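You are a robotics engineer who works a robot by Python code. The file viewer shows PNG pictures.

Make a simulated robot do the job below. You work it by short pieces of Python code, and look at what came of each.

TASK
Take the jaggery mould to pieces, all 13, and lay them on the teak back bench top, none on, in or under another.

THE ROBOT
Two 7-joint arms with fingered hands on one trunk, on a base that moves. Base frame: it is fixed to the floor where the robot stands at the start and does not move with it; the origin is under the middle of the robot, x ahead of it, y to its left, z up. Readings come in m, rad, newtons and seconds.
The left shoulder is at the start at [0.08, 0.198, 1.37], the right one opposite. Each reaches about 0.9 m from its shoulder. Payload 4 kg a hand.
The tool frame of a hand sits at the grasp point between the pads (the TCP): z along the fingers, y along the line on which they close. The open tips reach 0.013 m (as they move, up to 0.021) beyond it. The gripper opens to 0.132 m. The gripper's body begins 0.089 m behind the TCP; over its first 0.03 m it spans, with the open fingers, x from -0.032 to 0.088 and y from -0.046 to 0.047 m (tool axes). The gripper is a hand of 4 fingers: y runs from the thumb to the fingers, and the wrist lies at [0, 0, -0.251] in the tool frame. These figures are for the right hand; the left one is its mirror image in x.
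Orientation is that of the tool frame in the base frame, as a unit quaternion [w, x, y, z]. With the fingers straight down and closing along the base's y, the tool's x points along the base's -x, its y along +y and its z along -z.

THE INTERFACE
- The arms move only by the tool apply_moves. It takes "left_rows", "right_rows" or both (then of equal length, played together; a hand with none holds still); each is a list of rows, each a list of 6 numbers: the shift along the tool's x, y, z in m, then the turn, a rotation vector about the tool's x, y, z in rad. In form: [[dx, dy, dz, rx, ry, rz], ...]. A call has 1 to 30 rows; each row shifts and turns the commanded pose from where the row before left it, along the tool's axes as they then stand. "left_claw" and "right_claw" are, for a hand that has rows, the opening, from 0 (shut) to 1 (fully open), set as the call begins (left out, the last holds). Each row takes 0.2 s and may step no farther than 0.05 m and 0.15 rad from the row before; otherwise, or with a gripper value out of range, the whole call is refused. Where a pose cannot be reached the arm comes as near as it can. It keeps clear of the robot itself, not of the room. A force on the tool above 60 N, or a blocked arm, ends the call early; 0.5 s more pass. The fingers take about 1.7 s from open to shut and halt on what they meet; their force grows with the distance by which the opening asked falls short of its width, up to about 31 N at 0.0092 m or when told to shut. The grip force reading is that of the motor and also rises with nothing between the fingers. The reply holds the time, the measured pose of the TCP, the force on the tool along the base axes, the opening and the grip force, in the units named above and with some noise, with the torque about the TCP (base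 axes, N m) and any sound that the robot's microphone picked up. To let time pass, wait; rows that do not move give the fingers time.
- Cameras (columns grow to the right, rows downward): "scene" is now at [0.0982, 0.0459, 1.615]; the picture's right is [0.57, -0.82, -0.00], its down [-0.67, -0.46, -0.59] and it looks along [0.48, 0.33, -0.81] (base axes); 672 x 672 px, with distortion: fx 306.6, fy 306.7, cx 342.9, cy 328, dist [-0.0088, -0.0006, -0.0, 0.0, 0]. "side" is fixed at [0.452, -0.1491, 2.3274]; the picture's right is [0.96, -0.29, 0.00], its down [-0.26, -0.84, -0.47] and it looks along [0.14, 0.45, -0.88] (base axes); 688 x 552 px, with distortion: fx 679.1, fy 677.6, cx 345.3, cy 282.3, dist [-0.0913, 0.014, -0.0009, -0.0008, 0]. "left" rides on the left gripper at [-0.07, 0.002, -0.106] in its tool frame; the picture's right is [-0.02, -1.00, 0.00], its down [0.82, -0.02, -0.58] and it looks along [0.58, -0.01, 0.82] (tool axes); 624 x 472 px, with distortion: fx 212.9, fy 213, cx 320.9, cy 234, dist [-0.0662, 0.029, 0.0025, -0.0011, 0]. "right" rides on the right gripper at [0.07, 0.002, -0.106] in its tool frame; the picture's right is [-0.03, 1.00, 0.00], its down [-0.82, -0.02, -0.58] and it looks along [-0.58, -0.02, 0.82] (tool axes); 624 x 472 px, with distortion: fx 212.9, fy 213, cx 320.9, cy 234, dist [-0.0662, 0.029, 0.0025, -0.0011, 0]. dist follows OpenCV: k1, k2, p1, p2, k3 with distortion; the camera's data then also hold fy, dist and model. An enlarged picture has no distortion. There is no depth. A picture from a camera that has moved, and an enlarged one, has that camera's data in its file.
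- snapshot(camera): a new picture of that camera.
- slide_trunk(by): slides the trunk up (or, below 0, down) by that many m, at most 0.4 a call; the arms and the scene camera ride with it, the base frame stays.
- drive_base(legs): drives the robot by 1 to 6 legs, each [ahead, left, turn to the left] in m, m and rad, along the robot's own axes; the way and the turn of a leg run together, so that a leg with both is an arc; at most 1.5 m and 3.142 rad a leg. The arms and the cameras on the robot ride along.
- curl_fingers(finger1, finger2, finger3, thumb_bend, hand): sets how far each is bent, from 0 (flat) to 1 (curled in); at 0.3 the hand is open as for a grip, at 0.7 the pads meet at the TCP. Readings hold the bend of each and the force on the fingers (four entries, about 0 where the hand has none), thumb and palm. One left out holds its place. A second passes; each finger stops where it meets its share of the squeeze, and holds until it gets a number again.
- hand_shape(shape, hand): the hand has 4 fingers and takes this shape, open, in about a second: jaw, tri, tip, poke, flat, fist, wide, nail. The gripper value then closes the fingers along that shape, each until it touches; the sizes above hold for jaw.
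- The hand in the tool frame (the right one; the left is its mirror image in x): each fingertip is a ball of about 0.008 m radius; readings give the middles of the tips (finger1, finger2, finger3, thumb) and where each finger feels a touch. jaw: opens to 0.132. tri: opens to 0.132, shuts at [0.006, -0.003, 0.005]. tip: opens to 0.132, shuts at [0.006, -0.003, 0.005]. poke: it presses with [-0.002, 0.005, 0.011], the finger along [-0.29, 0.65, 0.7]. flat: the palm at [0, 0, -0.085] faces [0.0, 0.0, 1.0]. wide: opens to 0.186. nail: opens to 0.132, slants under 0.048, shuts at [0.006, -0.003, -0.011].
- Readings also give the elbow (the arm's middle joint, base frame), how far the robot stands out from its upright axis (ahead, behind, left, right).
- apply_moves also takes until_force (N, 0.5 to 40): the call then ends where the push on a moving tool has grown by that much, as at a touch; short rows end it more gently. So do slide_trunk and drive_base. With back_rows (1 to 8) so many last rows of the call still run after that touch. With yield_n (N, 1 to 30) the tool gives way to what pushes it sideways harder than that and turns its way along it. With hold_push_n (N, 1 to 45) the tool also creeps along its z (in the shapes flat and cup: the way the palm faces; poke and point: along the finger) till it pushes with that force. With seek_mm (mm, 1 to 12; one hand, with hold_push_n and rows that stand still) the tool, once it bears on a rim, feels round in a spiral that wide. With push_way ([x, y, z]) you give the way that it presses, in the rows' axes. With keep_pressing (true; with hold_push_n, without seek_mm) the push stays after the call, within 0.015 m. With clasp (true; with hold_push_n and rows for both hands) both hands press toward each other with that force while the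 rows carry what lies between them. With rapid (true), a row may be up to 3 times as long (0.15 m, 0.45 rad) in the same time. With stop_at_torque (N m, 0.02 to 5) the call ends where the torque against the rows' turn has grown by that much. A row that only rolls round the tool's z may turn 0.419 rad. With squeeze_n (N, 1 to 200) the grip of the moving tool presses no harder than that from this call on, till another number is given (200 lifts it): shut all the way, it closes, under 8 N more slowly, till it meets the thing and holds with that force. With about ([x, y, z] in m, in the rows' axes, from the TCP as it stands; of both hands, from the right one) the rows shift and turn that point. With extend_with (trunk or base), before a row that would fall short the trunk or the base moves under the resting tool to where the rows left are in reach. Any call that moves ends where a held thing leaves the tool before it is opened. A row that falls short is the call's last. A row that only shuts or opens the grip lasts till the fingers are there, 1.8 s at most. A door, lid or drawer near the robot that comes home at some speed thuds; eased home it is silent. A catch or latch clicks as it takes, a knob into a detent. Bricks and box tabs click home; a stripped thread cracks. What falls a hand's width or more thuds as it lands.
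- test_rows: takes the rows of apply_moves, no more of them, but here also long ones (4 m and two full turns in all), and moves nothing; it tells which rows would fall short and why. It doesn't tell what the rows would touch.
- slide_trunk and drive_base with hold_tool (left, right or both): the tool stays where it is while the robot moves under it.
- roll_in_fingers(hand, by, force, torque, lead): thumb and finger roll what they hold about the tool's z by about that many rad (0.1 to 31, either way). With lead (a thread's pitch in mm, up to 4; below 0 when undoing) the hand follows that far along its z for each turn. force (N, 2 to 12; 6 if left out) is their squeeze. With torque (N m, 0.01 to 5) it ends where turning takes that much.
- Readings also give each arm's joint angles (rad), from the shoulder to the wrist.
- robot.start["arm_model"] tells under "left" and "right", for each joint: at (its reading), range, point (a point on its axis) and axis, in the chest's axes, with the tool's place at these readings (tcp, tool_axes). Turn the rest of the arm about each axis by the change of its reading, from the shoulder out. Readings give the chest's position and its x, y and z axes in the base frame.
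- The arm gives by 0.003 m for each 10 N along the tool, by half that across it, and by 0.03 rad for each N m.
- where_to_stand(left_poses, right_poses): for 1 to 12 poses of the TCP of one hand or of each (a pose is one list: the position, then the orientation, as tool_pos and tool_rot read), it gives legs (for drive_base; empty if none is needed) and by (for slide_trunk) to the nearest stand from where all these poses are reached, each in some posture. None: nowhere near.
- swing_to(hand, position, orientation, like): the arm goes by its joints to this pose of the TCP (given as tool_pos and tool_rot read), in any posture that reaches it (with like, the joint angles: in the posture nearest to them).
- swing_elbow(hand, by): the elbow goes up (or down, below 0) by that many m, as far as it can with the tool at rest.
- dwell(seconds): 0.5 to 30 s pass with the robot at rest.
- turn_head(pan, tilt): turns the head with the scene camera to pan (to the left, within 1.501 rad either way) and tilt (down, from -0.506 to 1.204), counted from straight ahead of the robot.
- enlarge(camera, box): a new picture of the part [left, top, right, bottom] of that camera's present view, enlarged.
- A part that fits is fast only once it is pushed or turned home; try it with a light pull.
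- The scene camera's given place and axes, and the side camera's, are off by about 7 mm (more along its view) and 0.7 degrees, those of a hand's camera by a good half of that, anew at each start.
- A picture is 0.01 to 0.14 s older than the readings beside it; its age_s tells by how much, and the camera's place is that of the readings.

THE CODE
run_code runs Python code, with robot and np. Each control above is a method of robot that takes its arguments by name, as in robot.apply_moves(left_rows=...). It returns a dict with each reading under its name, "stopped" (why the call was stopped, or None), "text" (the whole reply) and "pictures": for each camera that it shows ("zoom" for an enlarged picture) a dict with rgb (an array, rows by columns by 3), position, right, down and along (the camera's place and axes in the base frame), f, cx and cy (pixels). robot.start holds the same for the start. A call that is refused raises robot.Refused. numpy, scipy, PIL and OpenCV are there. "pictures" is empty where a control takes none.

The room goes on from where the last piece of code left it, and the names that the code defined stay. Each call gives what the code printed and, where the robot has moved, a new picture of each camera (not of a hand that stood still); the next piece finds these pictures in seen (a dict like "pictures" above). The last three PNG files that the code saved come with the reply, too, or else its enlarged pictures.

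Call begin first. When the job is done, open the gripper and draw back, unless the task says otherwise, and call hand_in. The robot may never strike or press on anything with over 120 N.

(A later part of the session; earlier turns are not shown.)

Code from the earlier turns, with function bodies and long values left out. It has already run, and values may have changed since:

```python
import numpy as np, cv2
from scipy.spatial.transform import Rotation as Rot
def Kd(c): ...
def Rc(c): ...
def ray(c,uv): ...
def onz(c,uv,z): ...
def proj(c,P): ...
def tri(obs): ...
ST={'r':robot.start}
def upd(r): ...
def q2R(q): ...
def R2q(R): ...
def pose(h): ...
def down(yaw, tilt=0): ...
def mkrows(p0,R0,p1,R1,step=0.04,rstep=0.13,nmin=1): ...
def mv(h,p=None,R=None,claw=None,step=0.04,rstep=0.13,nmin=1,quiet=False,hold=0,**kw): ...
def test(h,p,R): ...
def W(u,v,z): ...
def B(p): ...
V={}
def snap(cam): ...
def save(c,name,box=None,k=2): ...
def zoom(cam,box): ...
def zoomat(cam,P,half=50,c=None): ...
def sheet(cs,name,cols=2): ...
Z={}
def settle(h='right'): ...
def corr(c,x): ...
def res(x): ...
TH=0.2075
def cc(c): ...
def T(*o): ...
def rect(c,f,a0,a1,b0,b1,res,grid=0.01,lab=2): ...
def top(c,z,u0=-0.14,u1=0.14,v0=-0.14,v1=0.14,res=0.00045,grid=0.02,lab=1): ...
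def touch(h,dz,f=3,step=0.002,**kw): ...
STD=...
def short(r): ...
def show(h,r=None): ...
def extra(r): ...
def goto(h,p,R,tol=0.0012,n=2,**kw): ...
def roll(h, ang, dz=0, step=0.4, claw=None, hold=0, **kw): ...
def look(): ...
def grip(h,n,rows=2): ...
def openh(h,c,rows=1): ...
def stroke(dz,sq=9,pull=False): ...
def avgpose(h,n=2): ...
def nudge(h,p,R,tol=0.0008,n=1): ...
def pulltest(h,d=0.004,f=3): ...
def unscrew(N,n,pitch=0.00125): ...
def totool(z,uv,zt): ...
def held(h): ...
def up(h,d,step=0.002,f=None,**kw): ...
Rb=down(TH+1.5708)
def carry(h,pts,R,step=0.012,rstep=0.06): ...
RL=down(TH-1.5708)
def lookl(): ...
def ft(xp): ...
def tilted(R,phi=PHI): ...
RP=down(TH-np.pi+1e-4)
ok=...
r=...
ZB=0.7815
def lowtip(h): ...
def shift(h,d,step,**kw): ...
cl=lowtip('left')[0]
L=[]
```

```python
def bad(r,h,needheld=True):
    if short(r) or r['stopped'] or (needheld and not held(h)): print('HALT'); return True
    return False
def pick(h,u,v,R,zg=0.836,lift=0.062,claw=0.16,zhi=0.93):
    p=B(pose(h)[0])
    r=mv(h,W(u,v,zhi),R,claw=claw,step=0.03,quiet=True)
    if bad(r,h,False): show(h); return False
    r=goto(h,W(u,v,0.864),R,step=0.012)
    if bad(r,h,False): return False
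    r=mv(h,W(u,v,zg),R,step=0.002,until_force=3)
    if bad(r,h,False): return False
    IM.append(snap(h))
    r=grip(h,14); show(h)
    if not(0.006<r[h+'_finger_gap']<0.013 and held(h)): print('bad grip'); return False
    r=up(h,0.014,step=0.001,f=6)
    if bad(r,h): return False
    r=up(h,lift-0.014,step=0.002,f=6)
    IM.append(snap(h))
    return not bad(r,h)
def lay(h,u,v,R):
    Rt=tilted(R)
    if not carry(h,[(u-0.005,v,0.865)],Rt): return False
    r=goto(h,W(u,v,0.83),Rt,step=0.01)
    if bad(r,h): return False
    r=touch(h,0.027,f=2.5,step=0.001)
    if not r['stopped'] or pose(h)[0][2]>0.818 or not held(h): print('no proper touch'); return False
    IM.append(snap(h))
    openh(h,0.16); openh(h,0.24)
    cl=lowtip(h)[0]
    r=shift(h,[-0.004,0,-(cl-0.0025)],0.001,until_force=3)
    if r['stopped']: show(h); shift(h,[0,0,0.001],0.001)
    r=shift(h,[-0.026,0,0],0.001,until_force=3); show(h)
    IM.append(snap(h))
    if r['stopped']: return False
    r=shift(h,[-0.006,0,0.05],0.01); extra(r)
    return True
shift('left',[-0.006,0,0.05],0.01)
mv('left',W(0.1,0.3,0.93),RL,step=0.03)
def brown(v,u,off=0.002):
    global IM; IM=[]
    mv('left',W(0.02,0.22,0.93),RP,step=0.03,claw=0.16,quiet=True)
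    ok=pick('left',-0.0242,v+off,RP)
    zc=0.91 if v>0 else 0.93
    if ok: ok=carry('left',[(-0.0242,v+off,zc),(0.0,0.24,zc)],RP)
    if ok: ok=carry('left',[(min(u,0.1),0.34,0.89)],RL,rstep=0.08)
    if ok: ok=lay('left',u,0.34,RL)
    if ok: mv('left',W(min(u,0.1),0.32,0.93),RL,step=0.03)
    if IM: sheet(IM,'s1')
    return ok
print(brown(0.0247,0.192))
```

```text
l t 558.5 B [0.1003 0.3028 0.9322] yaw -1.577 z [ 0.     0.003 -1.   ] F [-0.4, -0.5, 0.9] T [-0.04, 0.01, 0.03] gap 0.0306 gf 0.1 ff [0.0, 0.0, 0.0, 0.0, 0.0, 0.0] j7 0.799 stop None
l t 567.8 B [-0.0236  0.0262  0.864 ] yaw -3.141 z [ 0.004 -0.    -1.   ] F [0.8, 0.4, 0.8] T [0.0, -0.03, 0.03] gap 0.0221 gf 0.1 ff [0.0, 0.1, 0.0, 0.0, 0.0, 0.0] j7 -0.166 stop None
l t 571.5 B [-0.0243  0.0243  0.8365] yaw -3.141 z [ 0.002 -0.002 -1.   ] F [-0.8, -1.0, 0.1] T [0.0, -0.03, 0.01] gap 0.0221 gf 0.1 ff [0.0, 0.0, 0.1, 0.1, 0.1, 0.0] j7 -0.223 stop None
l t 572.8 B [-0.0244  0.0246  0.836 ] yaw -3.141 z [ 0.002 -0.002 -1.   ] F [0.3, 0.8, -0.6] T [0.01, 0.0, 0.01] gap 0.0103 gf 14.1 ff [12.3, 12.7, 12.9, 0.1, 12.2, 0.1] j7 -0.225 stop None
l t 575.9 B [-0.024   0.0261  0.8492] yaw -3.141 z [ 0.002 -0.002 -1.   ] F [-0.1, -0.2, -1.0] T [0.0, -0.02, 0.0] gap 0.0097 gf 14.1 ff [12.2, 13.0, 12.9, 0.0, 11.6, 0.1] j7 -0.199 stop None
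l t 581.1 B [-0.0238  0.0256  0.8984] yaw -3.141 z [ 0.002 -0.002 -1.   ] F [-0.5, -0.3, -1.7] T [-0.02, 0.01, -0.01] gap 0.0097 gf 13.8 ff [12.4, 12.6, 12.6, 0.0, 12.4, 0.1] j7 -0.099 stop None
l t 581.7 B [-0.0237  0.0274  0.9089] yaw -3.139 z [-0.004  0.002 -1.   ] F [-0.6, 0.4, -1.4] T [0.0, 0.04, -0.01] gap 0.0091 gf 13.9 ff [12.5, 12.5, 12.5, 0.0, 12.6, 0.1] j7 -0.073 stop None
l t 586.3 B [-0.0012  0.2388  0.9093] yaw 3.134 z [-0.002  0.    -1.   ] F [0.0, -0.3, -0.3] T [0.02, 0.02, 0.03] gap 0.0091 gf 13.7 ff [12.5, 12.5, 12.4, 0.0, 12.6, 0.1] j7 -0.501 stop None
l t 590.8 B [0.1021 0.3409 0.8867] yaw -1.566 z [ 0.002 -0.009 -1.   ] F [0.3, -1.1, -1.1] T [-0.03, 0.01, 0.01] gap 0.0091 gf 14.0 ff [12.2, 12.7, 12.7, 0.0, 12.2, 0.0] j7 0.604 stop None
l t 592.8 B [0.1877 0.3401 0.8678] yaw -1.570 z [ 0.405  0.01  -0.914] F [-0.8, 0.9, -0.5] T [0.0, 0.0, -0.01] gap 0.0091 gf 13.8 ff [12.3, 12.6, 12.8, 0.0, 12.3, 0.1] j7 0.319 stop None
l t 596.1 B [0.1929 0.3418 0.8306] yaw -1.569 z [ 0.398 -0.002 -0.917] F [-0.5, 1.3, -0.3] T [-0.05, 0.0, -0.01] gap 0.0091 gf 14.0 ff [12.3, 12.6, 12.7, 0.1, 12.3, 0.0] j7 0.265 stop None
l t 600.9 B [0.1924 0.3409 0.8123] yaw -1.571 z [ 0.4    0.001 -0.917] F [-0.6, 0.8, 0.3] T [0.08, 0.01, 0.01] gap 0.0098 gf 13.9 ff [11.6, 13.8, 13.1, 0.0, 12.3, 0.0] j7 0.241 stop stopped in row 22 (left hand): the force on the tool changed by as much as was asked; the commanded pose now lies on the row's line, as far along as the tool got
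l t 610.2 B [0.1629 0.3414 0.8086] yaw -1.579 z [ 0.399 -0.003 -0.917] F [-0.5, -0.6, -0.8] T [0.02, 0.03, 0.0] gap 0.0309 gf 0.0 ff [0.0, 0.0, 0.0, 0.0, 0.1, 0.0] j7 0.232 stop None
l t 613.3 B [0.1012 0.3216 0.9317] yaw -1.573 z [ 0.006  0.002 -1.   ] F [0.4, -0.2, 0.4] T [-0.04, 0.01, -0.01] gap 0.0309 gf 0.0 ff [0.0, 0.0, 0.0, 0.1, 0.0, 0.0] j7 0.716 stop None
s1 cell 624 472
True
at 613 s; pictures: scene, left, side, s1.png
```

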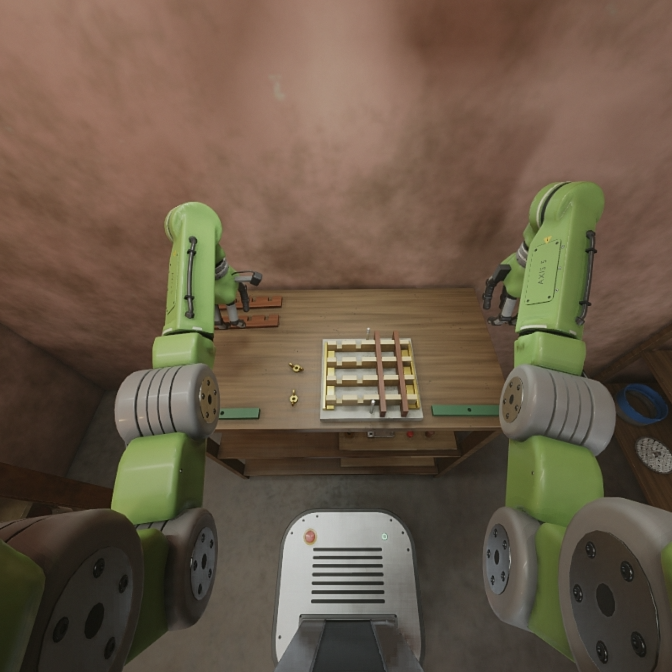

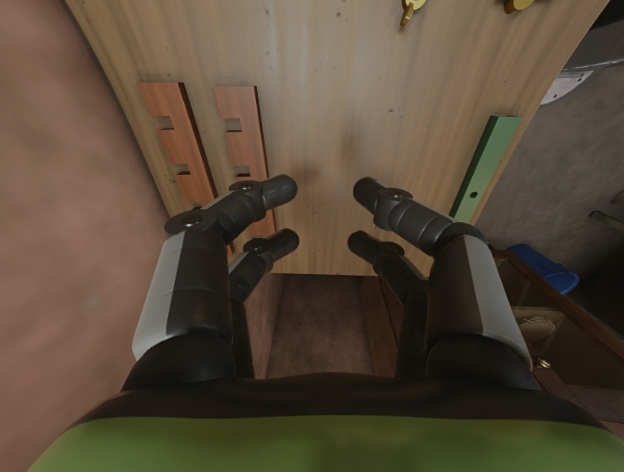

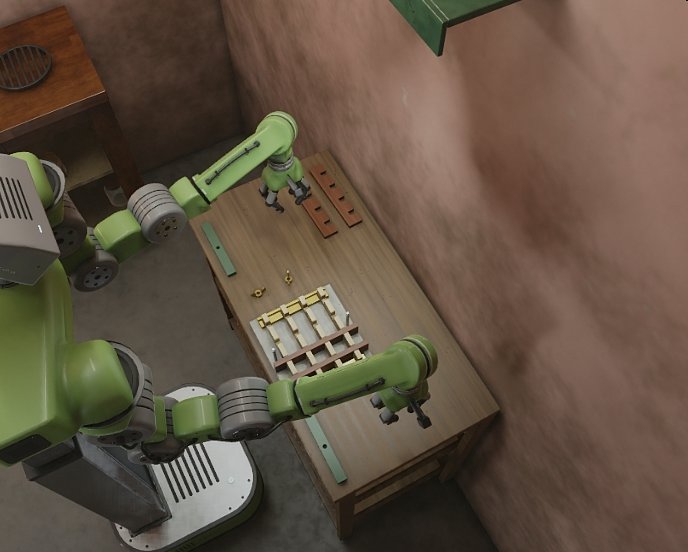

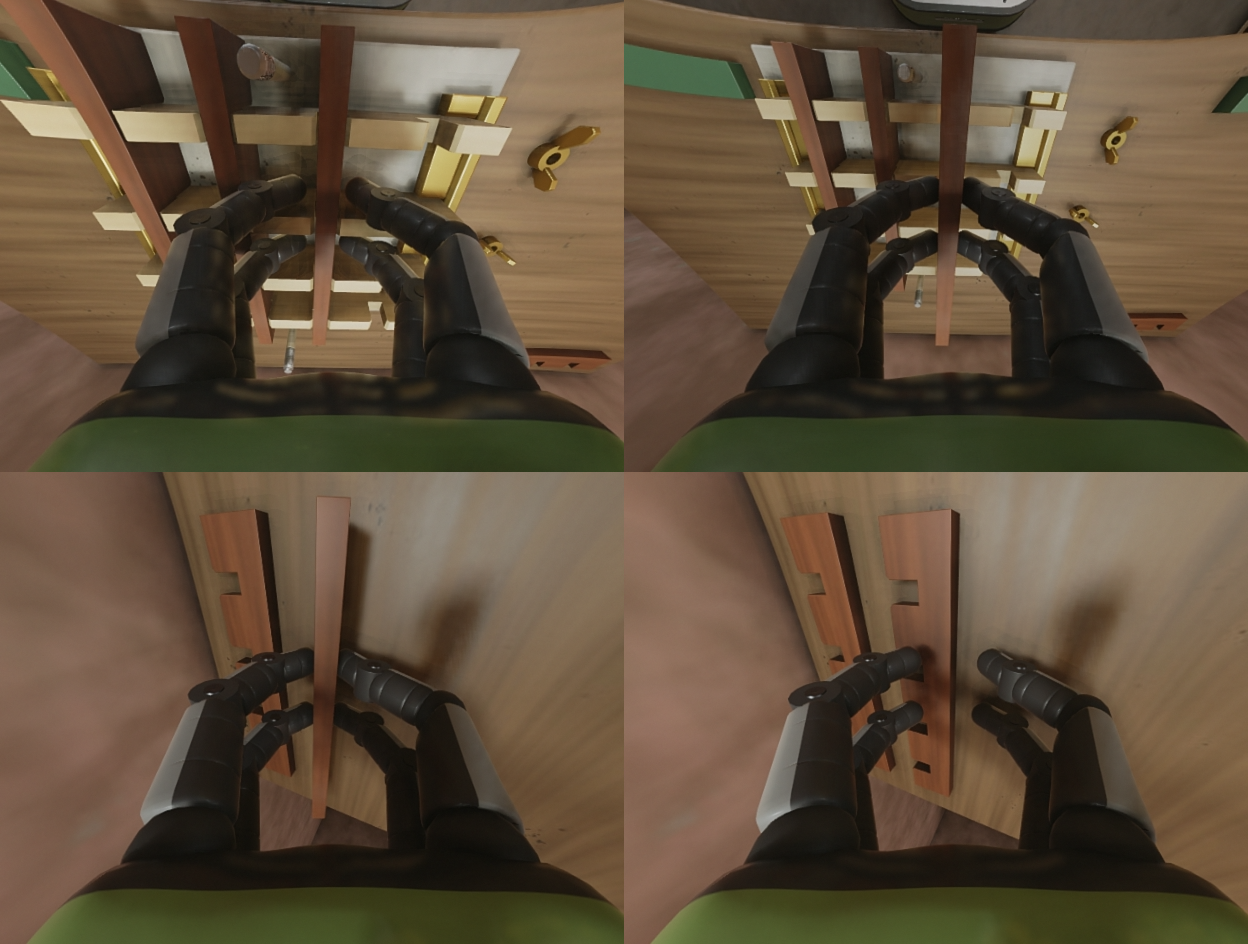

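```python
print(brown(-0.0247,0.117))
```

```text
l t 622.3 B [-0.0241 -0.0232  0.8649] yaw -3.141 z [ 0.  0. -1.] F [0.0, 0.4, -0.1] T [0.0, -0.02, -0.01] gap 0.0205 gf 0.0 ff [0.1, 0.0, 0.0, 0.0, 0.1, 0.0] j7 -0.134 stop None
l t 625.7 B [-0.0232 -0.0221  0.836 ] yaw -3.141 z [ 0.  0. -1.] F [-0.1, -0.6, -0.4] T [-0.02, -0.02, -0.01] gap 0.0205 gf 0.0 ff [0.0, 0.1, 0.0, 0.0, 0.0, 0.0] j7 -0.19 stop None
l t 627.0 B [-0.0234 -0.0225  0.8356] yaw 3.140 z [ 0.  0. -1.] F [1.1, -1.6, 0.0] T [-0.04, 0.02, -0.09] gap 0.0065 gf 13.8 ff [12.7, 13.6, 11.8, 0.1, 13.5, 0.1] j7 -0.192 stop None
l t 630.3 B [-0.024  -0.0215  0.8479] yaw 3.140 z [ 0.  0. -1.] F [1.4, -0.8, -1.7] T [-0.04, 0.0, -0.07] gap 0.006 gf 13.9 ff [12.7, 14.4, 11.7, 0.0, 13.2, 0.0] j7 -0.168 stop None
l t 635.5 B [-0.0217 -0.0218  0.8973] yaw -3.141 z [ 0.  0. -1.] F [0.5, -0.7, 0.1] T [0.03, 0.04, -0.03] gap 0.0063 gf 13.9 ff [13.3, 13.3, 13.0, 0.1, 13.7, 0.0] j7 -0.082 stop None
l t 636.5 B [-0.0263 -0.0225  0.9293] yaw -3.141 z [ 0.  0. -1.] F [0.4, -0.2, -0.5] T [-0.02, -0.03, 0.01] gap 0.0063 gf 14.4 ff [13.3, 13.3, 13.0, 0.0, 13.6, 0.0] j7 -0.014 stop None
l t 641.9 B [0.0009 0.2389 0.9297] yaw -3.141 z [-0.002 -0.002 -1.   ] F [0.1, -0.3, -2.3] T [0.02, -0.03, 0.01] gap 0.0064 gf 14.0 ff [13.5, 13.4, 13.3, 0.0, 13.6, 0.0] j7 -0.442 stop None
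l t 646.6 B [0.1004 0.3411 0.8891] yaw -1.573 z [ 0.002  0.001 -1.   ] F [-0.3, 0.2, -1.1] T [-0.03, -0.01, 0.03] gap 0.0063 gf 13.6 ff [14.4, 13.8, 13.3, 0.1, 14.9, 0.0] j7 0.613 stop None
l t 648.4 B [0.1106 0.3383 0.8645] yaw -1.573 z [ 0.407 -0.002 -0.913] F [1.1, -0.2, -1.2] T [-0.04, -0.03, 0.02] gap 0.0067 gf 14.1 ff [14.4, 13.4, 13.5, 0.1, 14.7, 0.1] j7 0.325 stop None
l t 651.7 B [0.1172 0.3404 0.8288] yaw -1.573 z [ 0.412  0.004 -0.911] F [0.0, 0.1, -0.9] T [-0.03, -0.03, 0.03] gap 0.0067 gf 13.8 ff [14.4, 13.6, 13.5, 0.0, 14.7, 0.0] j7 0.258 stop None
l t 656.0 B [0.1172 0.3409 0.8133] yaw -1.573 z [ 0.412  0.004 -0.911] F [-0.6, 1.4, -0.1] T [0.01, -0.01, 0.01] gap 0.0067 gf 14.0 ff [14.4, 13.7, 13.8, 0.1, 14.5, 0.0] j7 0.234 stop stopped in row 19 (left hand): the force on the tool changed by as much as was asked; the commanded pose now lies on the row's line, as far along as the tool got
l t 665.5 B [0.0877 0.3421 0.806 ] yaw -1.573 z [ 0.412  0.004 -0.911] F [0.3, 0.3, 0.0] T [0.0, 0.01, -0.01] gap 0.0331 gf 0.1 ff [0.0, 0.1, 0.1, 0.0, 0.0, 0.0] j7 0.22 stop None
l t 668.3 B [0.1014 0.32   0.93  ] yaw -1.573 z [-0.006  0.001 -1.   ] F [0.1, 0.0, 0.8] T [0.02, 0.0, 0.0] gap 0.033 gf 0.0 ff [0.0, 0.1, 0.0, 0.1, 0.1, 0.1] j7 0.696 stop None
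s1 cell 624 472
True
at 668 s; pictures: scene, side, s1.png
```

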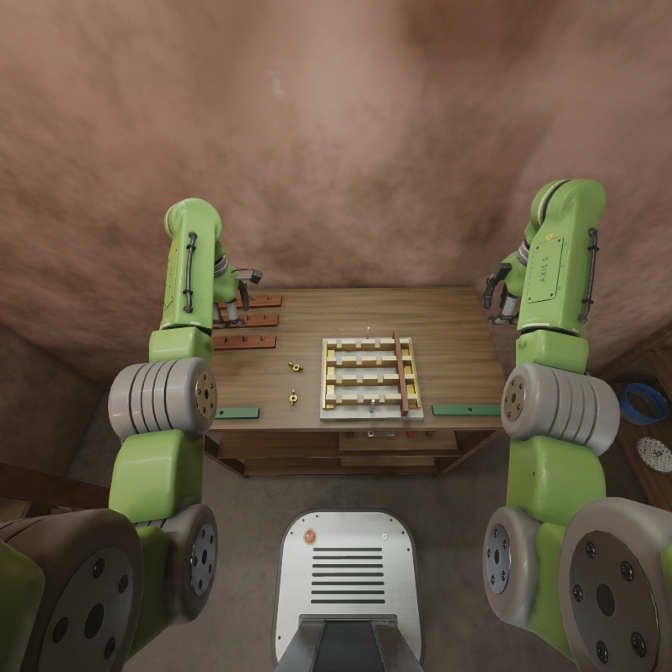

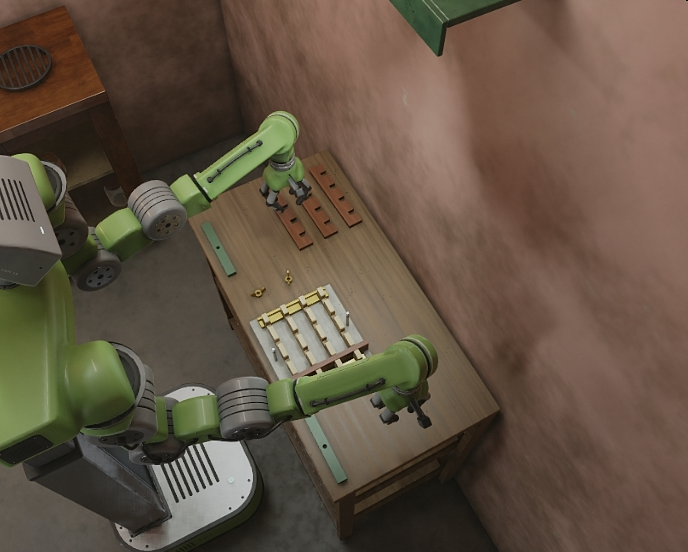

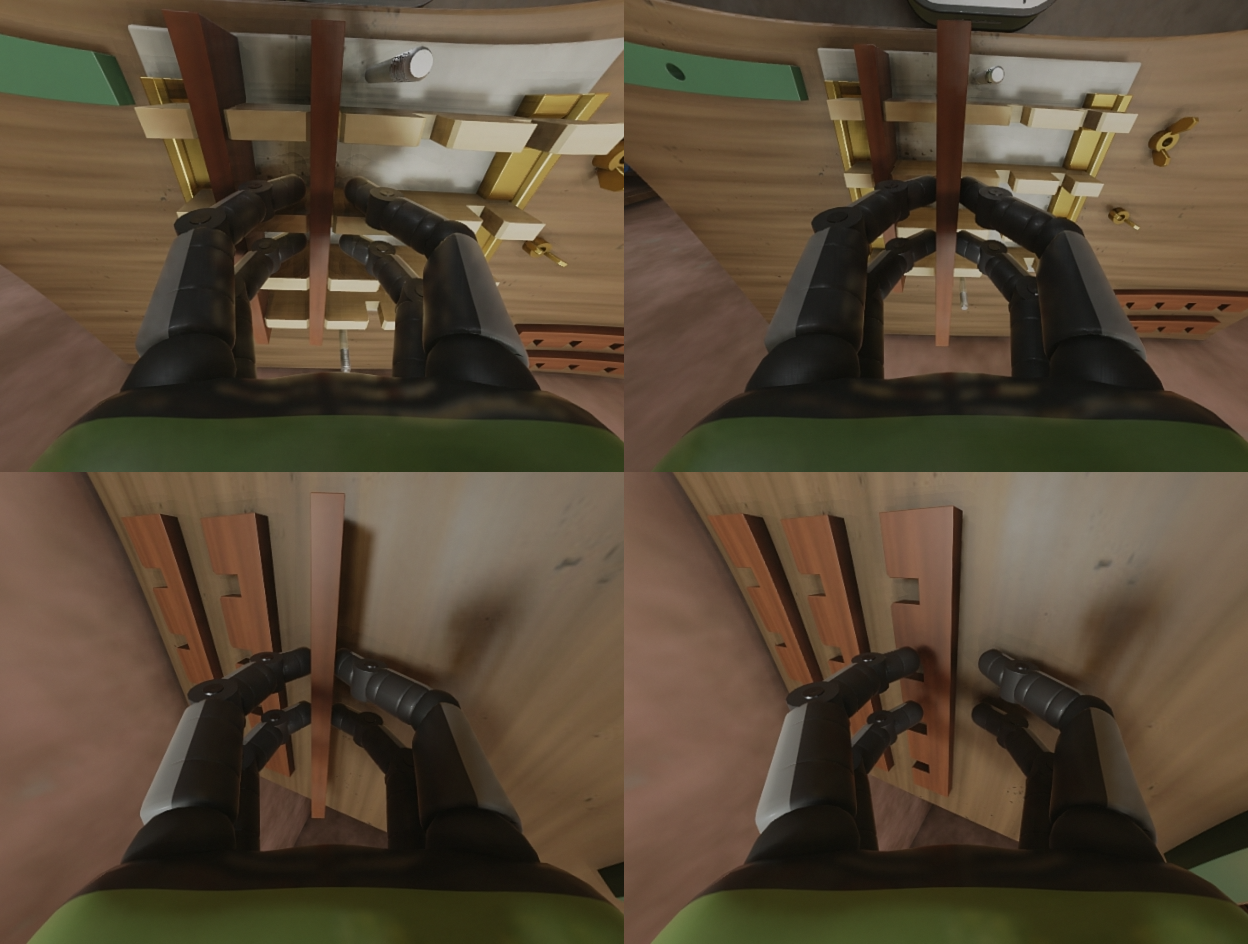

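```python
import inspect
def pick(h,u,v,R,zg=0.836,lift=0.062,claw=0.16,zhi=0.93):
    r=mv(h,W(u,v,zhi),R,claw=claw,step=0.03,quiet=True)
    if bad(r,h,False): show(h); return False
    r=goto(h,W(u,v,0.864),R,step=0.012)
    if bad(r,h,False): return False
    r=mv(h,W(u,v,zg),R,step=0.002,until_force=3)
    if bad(r,h,False): return False
    IM.append(snap(h))
    r=grip(h,14); show(h)
    if not(0.004<r[h+'_finger_gap']<0.014 and held(h)): print('bad grip'); return False
    r=up(h,0.014,step=0.001,f=6)
    if bad(r,h): return False
    r=up(h,lift-0.014,step=0.002,f=6)
    IM.append(snap(h))
    return not bad(r,h)
print(brown(-0.0741,0.042,off=0.0))
```

```text
l t 676.3 B [-0.024  -0.074   0.8639] yaw 3.136 z [-0.004  0.002 -1.   ] F [0.8, -0.3, 1.0] T [0.02, 0.01, 0.0] gap 0.0211 gf 0.1 ff [0.0, 0.0, 0.0, 0.0, 0.0, 0.0] j7 -0.066 stop None
l t 679.6 B [-0.0271 -0.0761  0.8316] yaw -3.135 z [ 0.001 -0.006 -1.   ] F [-0.4, -0.4, -0.5] T [-0.01, 0.01, -0.03] gap 0.0211 gf 0.0 ff [0.1, 0.0, 0.1, 0.0, 0.1, 0.0] j7 -0.113 stop None
l t 680.9 B [-0.0268 -0.0754  0.8328] yaw -3.139 z [ 0.001 -0.006 -1.   ] F [0.0, 0.7, 0.5] T [0.0, 0.0, 0.02] gap 0.0096 gf 14.2 ff [12.4, 12.7, 12.6, 0.1, 12.6, 0.1] j7 -0.113 stop None
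l t 684.0 B [-0.0249 -0.0763  0.8481] yaw -3.137 z [ 0.002 -0.004 -1.   ] F [-0.3, 0.3, -0.6] T [0.0, 0.02, -0.01] gap 0.009 gf 13.5 ff [13.0, 12.6, 12.6, 0.0, 13.1, 0.1] j7 -0.089 stop None
l t 689.3 B [-0.0248 -0.0758  0.896 ] yaw -3.139 z [ 0.002 -0.004 -1.   ] F [-0.1, -0.5, -1.3] T [-0.02, 0.07, -0.04] gap 0.0086 gf 13.9 ff [13.6, 12.4, 12.5, 0.0, 13.5, 0.0] j7 -0.007 stop None
l t 690.3 B [-0.0243 -0.0753  0.9315] yaw -3.139 z [ 0.003 -0.006 -1.   ] F [0.2, 0.4, -0.1] T [-0.04, 0.01, -0.04] gap 0.0086 gf 13.9 ff [13.6, 12.2, 12.4, 0.1, 13.6, 0.0] j7 0.049 stop None
l t 696.1 B [0.0009 0.2427 0.9311] yaw 3.138 z [-0.002  0.004 -1.   ] F [0.4, 0.0, -0.3] T [0.0, 0.07, 0.02] gap 0.0086 gf 14.3 ff [13.8, 12.4, 12.4, 0.1, 13.5, 0.1] j7 -0.459 stop None
l t 701.1 B [0.0411 0.3406 0.8879] yaw -1.576 z [-0.007 -0.001 -1.   ] F [0.4, 0.0, -0.7] T [-0.01, -0.02, 0.01] gap 0.0089 gf 13.8 ff [13.5, 13.1, 13.1, 0.1, 13.4, 0.1] j7 0.616 stop None
l t 703.2 B [0.039  0.3376 0.869 ] yaw -1.568 z [ 0.345  0.001 -0.939] F [0.6, -0.3, -0.2] T [0.0, 0.0, 0.01] gap 0.0089 gf 14.1 ff [13.4, 13.0, 13.2, 0.0, 13.3, 0.0] j7 0.337 stop stopped in row 8 (left hand): the arm was blocked (arm near the robot's body); the commanded pose is now the measured one
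  !! stops so far: 1
CARRY HALT
s1 cell 624 472
False
at 703 s; pictures: scene, left, side, s1.png
```

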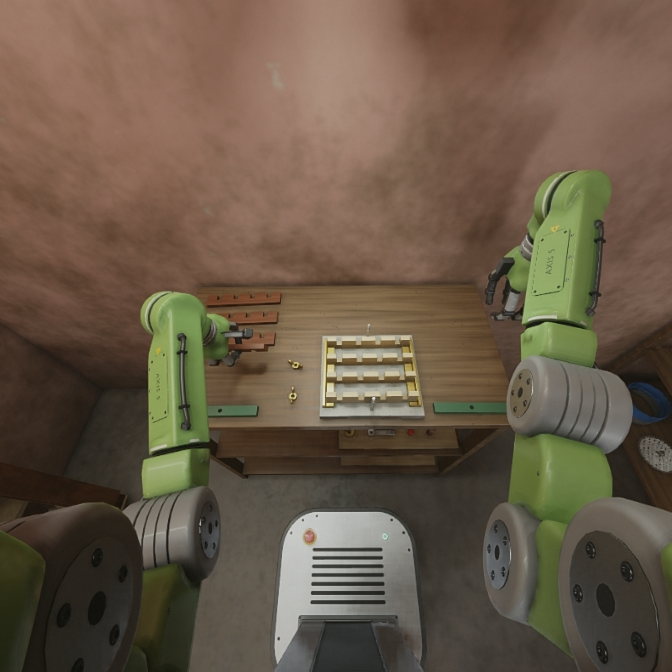

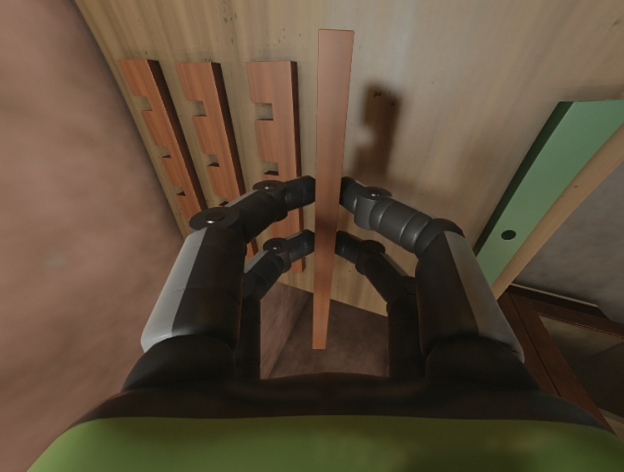

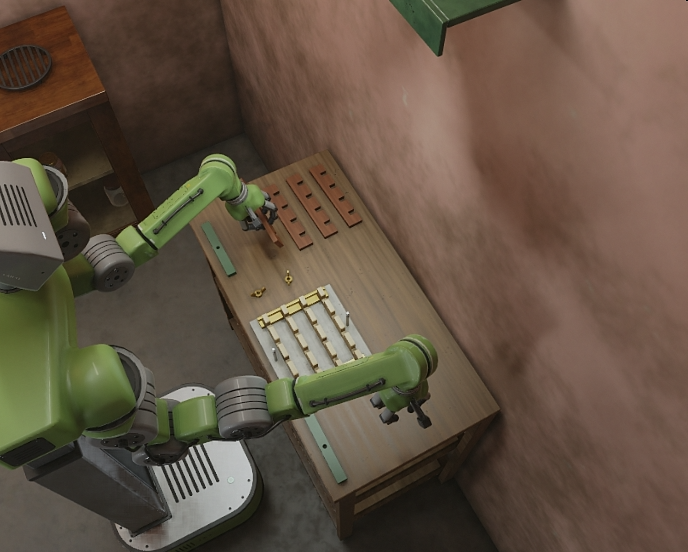

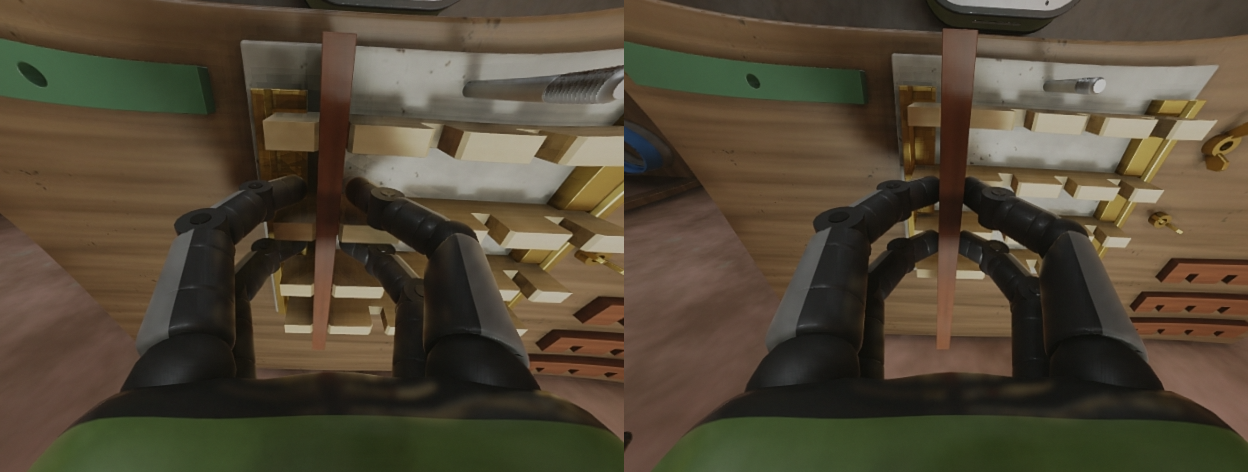

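```python
r=ST['r']; print(r['left_joint angles'],r['trunk travel left (down, up)'],r['chest position'],B(r['left_elbow']))
mv('left',W(0.07,0.34,0.875),tilted(RL,0.3),step=0.01,rstep=0.04)
r=upd(robot.slide_trunk(by=0.10,hold_tool='left')); show('left'); print(r['left_joint angles'],r['trunk travel left (down, up)'],r['chest position'])
print(test('left',W(0.005,0.34,0.86),tilted(RL)))
```

```text
[0.23, -0.688, 1.611, 0.895, 0.625, -1.772, 0.337] [-0.678, 0.162] [0.0952, 0.4512, 1.2679] [-0.3469  0.2719  1.0662]
l t 704.5 B [0.0692 0.3387 0.8754] yaw -1.569 z [ 0.303 -0.    -0.953] F [-0.1, -0.4, -1.2] T [-0.06, 0.0, 0.03] gap 0.0089 gf 14.2 ff [13.4, 12.9, 13.2, 0.0, 13.4, 0.1] j7 0.387 stop None
  !! stops so far: 1
l t 708.3 B [0.0696 0.3388 0.8739] yaw -1.569 z [ 0.301 -0.    -0.954] F [0.5, -0.7, -0.8] T [-0.01, 0.01, 0.0] gap 0.0089 gf 14.0 ff [13.4, 12.9, 13.2, 0.1, 13.3, 0.0] j7 0.276 stop None
  !! right hand out of reach, approached as far as the arm can: row 1
  !! stops so far: 1
[0.211, -0.443, 1.443, 0.649, 0.541, -1.609, 0.276] [-0.749, 0.091] [0.0941, 0.4511, 1.3389]
every row is in reach
left fingertips at the last pose, as now bent (base frame): [[0.522, 0.806, 0.861], [0.515, 0.841, 0.86], [0.495, 0.837, 0.851], [0.502, 0.802, 0.851]]
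at 708 s; pictures: scene, right, left, side
```

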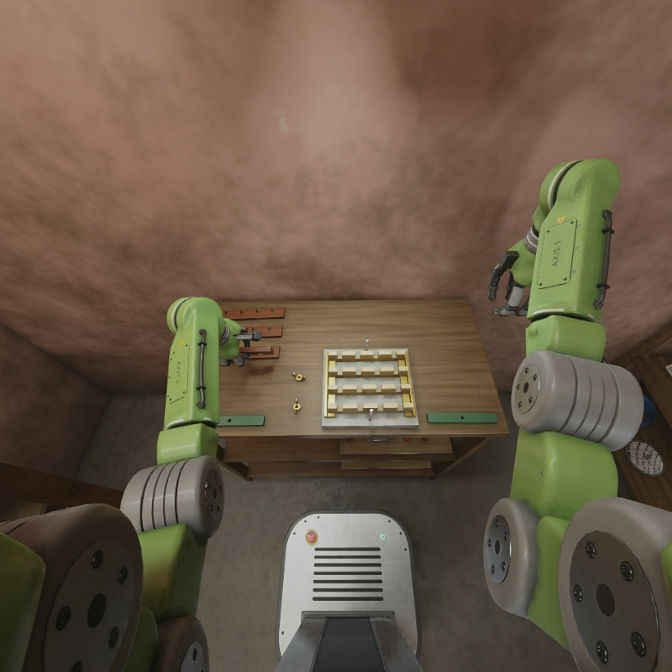

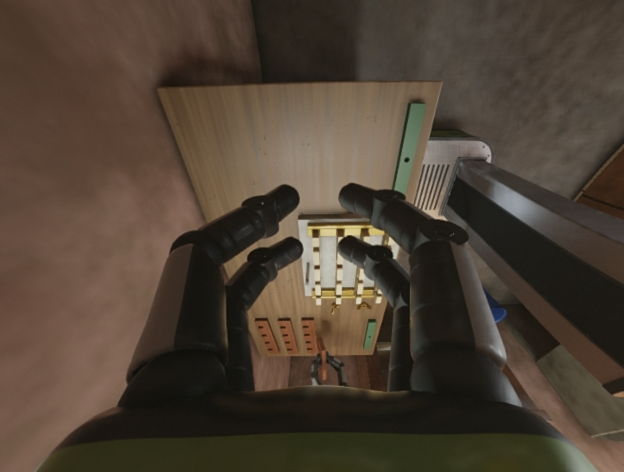

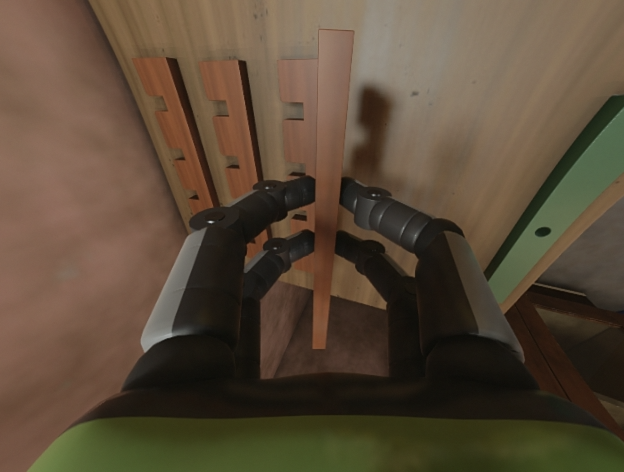

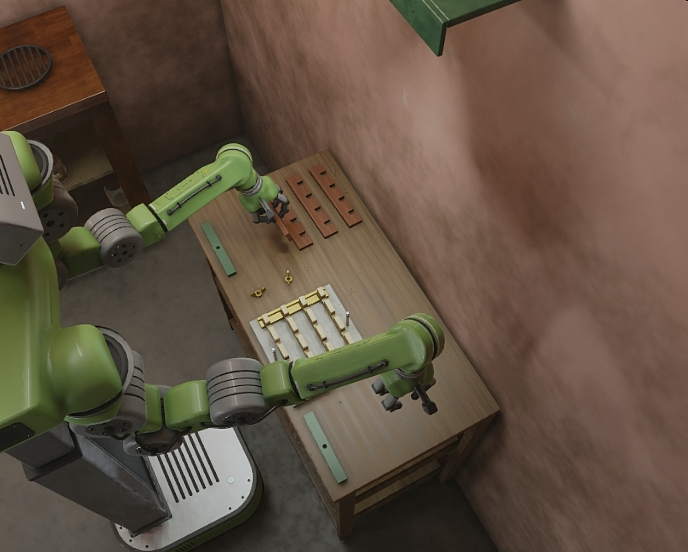

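```python
def extra(r):
    for l in r['text'].split('\n'):
        k=l.split(':')[0]
        if k in STD or k.startswith('left_') or k.startswith('right_') or 'joints allow' in l or l.startswith('stopped in row') or l.startswith('stops so far'): continue
        print('  !!',l)
r=upd(robot.drive_base(legs=[[-0.07,0,0]])); show('left'); show('right'); print(r['robot x, y, heading'])
IM=[]
ok=held('left') and lay('left',0.042,0.34,RL)
print(ST['r']['left_joint angles'])
if ok: mv('left',W(0.03,0.36,0.96),RL,step=0.03)
if IM: sheet(IM,'s1')
print(ok)
```

```text
l t 710.0 B [-0.0041  0.3392  0.8764] yaw -1.569 z [ 0.305  0.001 -0.952] F [-0.9, -0.1, -0.5] T [-0.02, -0.02, 0.0] gap 0.0087 gf 14.0 ff [12.5, 12.8, 13.2, 0.0, 12.3, 0.0] j7 0.274 stop None
r t 710.0 B [-0.0109 -0.2767  1.0685] yaw 1.569 z [ 0.004  0.008 -1.   ] F [0.2, -0.5, 0.2] T [-0.01, 0.03, 0.03] gap 0.0217 gf 0.0 ff [0.0, 0.1, 0.0, 0.0, 0.0, 0.0] j7 -1.326 stop None
[0.0223, 0.4387, 0.198]
l t 711.3 B [0.0404 0.3413 0.8622] yaw -1.567 z [ 0.404  0.003 -0.915] F [0.3, 0.3, 0.0] T [0.06, -0.01, 0.04] gap 0.0087 gf 14.6 ff [12.5, 12.8, 13.4, 0.0, 12.2, 0.0] j7 0.197 stop None
l t 713.0 B [0.0417 0.3402 0.8308] yaw -1.577 z [ 0.405 -0.003 -0.915] F [0.8, -0.6, 0.0] T [-0.03, 0.04, 0.01] gap 0.0087 gf 13.9 ff [12.4, 12.9, 13.4, 0.0, 12.3, 0.0] j7 0.148 stop None
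l t 718.6 B [0.042  0.3401 0.8104] yaw -1.577 z [ 0.403 -0.002 -0.915] F [-0.5, 0.0, -0.1] T [0.02, -0.02, -0.03] gap 0.0088 gf 14.2 ff [12.0, 14.0, 13.7, 0.0, 12.4, 0.0] j7 0.126 stop stopped in row 25 (left hand): the force on the tool changed by as much as was asked; the commanded pose now lies on the row's line, as far along as the tool got
l t 727.5 B [0.009  0.3396 0.8073] yaw -1.577 z [ 0.405 -0.003 -0.915] F [-0.6, 0.4, 0.4] T [0.01, -0.02, 0.02] gap 0.0308 gf 0.1 ff [0.0, 0.0, 0.0, 0.0, 0.0, 0.0] j7 0.11 stop None
[0.22, -0.51, 1.381, 0.738, 0.499, -1.421, 0.175]
l t 730.4 B [0.0308 0.3621 0.962 ] yaw -1.573 z [ 0.003 -0.003 -1.   ] F [0.1, -1.0, -0.7] T [-0.01, 0.01, -0.01] gap 0.0309 gf 0.0 ff [0.0, 0.0, 0.0, 0.0, 0.1, 0.0] j7 0.548 stop None
s1 cell 624 472
True
at 730 s; pictures: scene, right, left, side, s1.png
```

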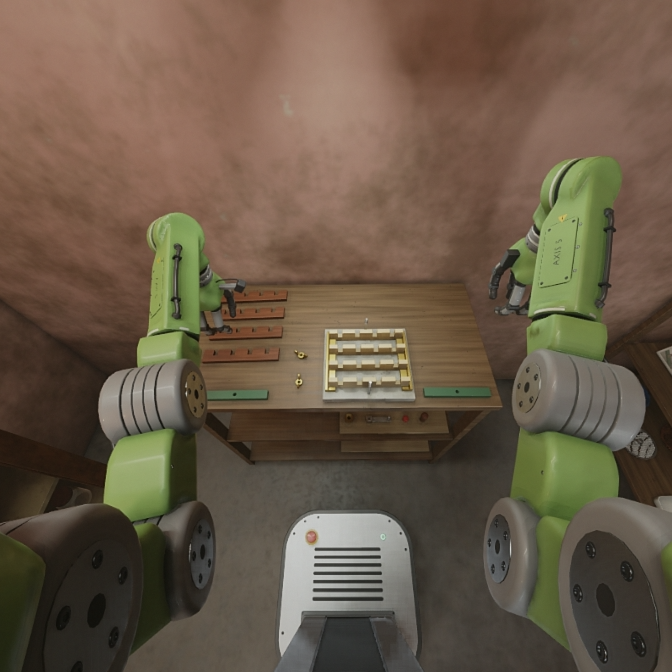

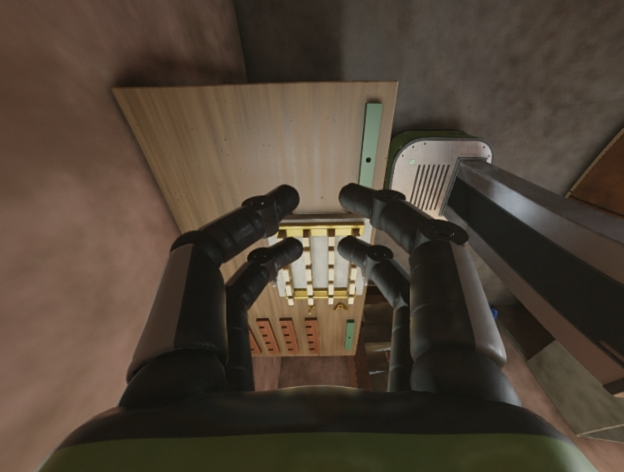

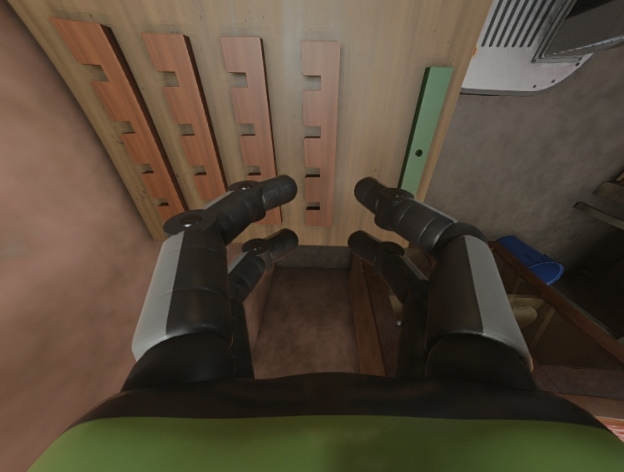

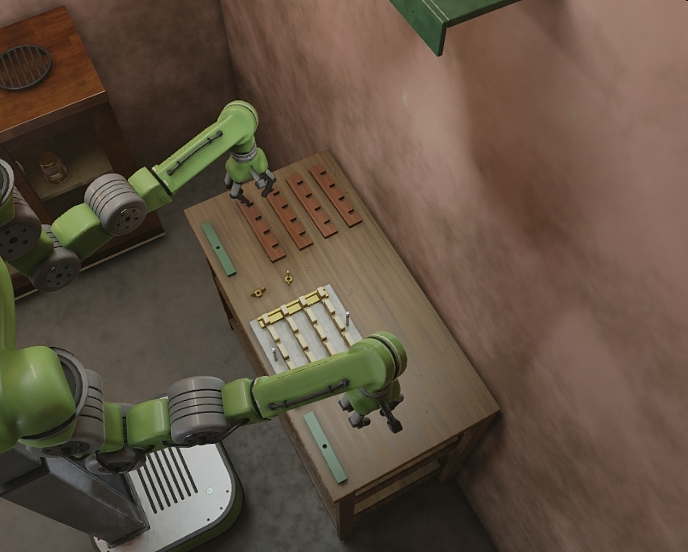

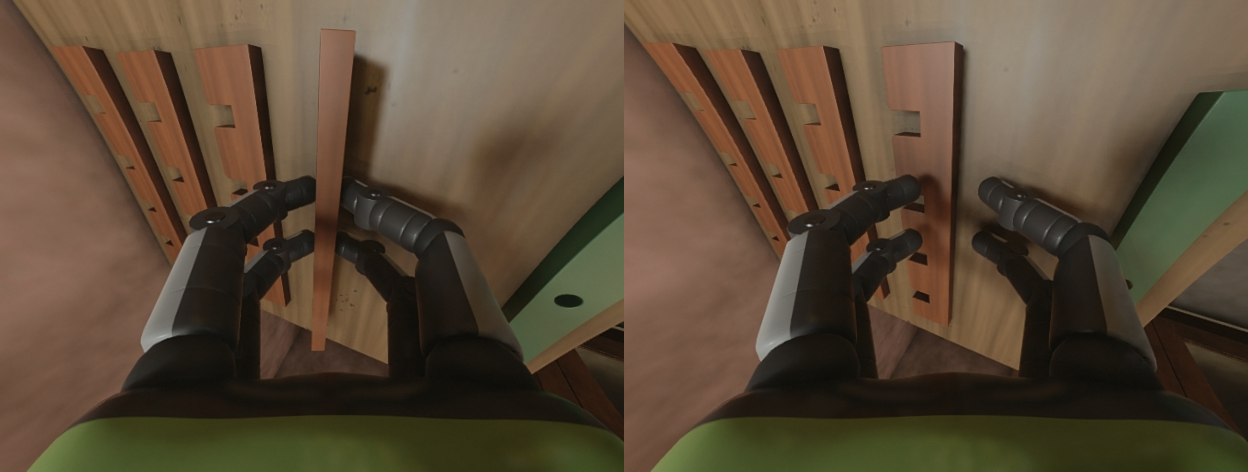

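```python
mv('left',W(0.0,0.40,0.99),RL,step=0.03)
r=upd(robot.drive_base(legs=[[0.065,0,0]])); print(r['robot x, y, heading'])
r=upd(robot.slide_trunk(by=-0.04)); show('left'); show('right'); print(r['chest position'])
goto('right',W(0.03,-0.10,0.93),Rb); settle(); V['p1']=snap('right')
Z['p1']=zoomat('right',W(0.05,-0.10,0.82),90); 
goto('right',W(0.0,0.0,0.96),Rb); settle(); V['p2']=snap('right')
Z['p2']=zoomat('scene',W(0.0,0.09,0.82),40)
sheet([Z['p1'],Z['p2'],top(cc(V['p1']),0.843),top(cc(V['p2']),0.843)],'s1')
```

```text
l t 731.4 B [-0.0017  0.4005  0.9863] yaw -1.569 z [-0.002 -0.001 -1.   ] F [0.9, 0.0, -0.4] T [0.0, 0.02, -0.02] gap 0.0309 gf 0.0 ff [0.0, 0.0, 0.1, 0.1, 0.0, 0.0] j7 0.55 stop None
[0.0877, 0.4468, 0.195]
l t 734.2 B [0.0619 0.3991 0.9464] yaw -1.567 z [-0.003  0.    -1.   ] F [-0.6, 0.4, 0.1] T [0.0, 0.02, 0.0] gap 0.0309 gf 0.1 ff [0.1, 0.0, 0.0, 0.0, 0.0, 0.1] j7 0.552 stop None
r t 734.2 B [ 0.0569 -0.2792  1.0263] yaw 1.566 z [-0.001  0.007 -1.   ] F [-0.2, 0.0, -0.1] T [0.03, -0.01, 0.02] gap 0.0217 gf 0.2 ff [0.0, 0.1, 0.0, 0.0, 0.0, 0.0] j7 -1.34 stop None
[0.0893, 0.4496, 1.293]
r t 738.0 B [ 0.0303 -0.1013  0.9285] yaw 1.571 z [ 0.001 -0.002 -1.   ] F [0.1, -0.3, 0.0] T [0.0, -0.01, 0.02] gap 0.0217 gf 0.1 ff [0.0, 0.0, 0.0, 0.0, 0.1, 0.0] j7 -0.929 stop None
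r t 742.6 B [0.0022 0.0005 0.9589] yaw 1.570 z [ 0.002 -0.006 -1.   ] F [0.1, -1.3, -0.1] T [0.02, -0.02, 0.0] gap 0.0217 gf 0.0 ff [0.0, 0.0, 0.0, 0.0, 0.1, 0.1] j7 -0.801 stop None
s1 cell 672 672
at 743 s; pictures: scene, right, left, side, s1.png
```

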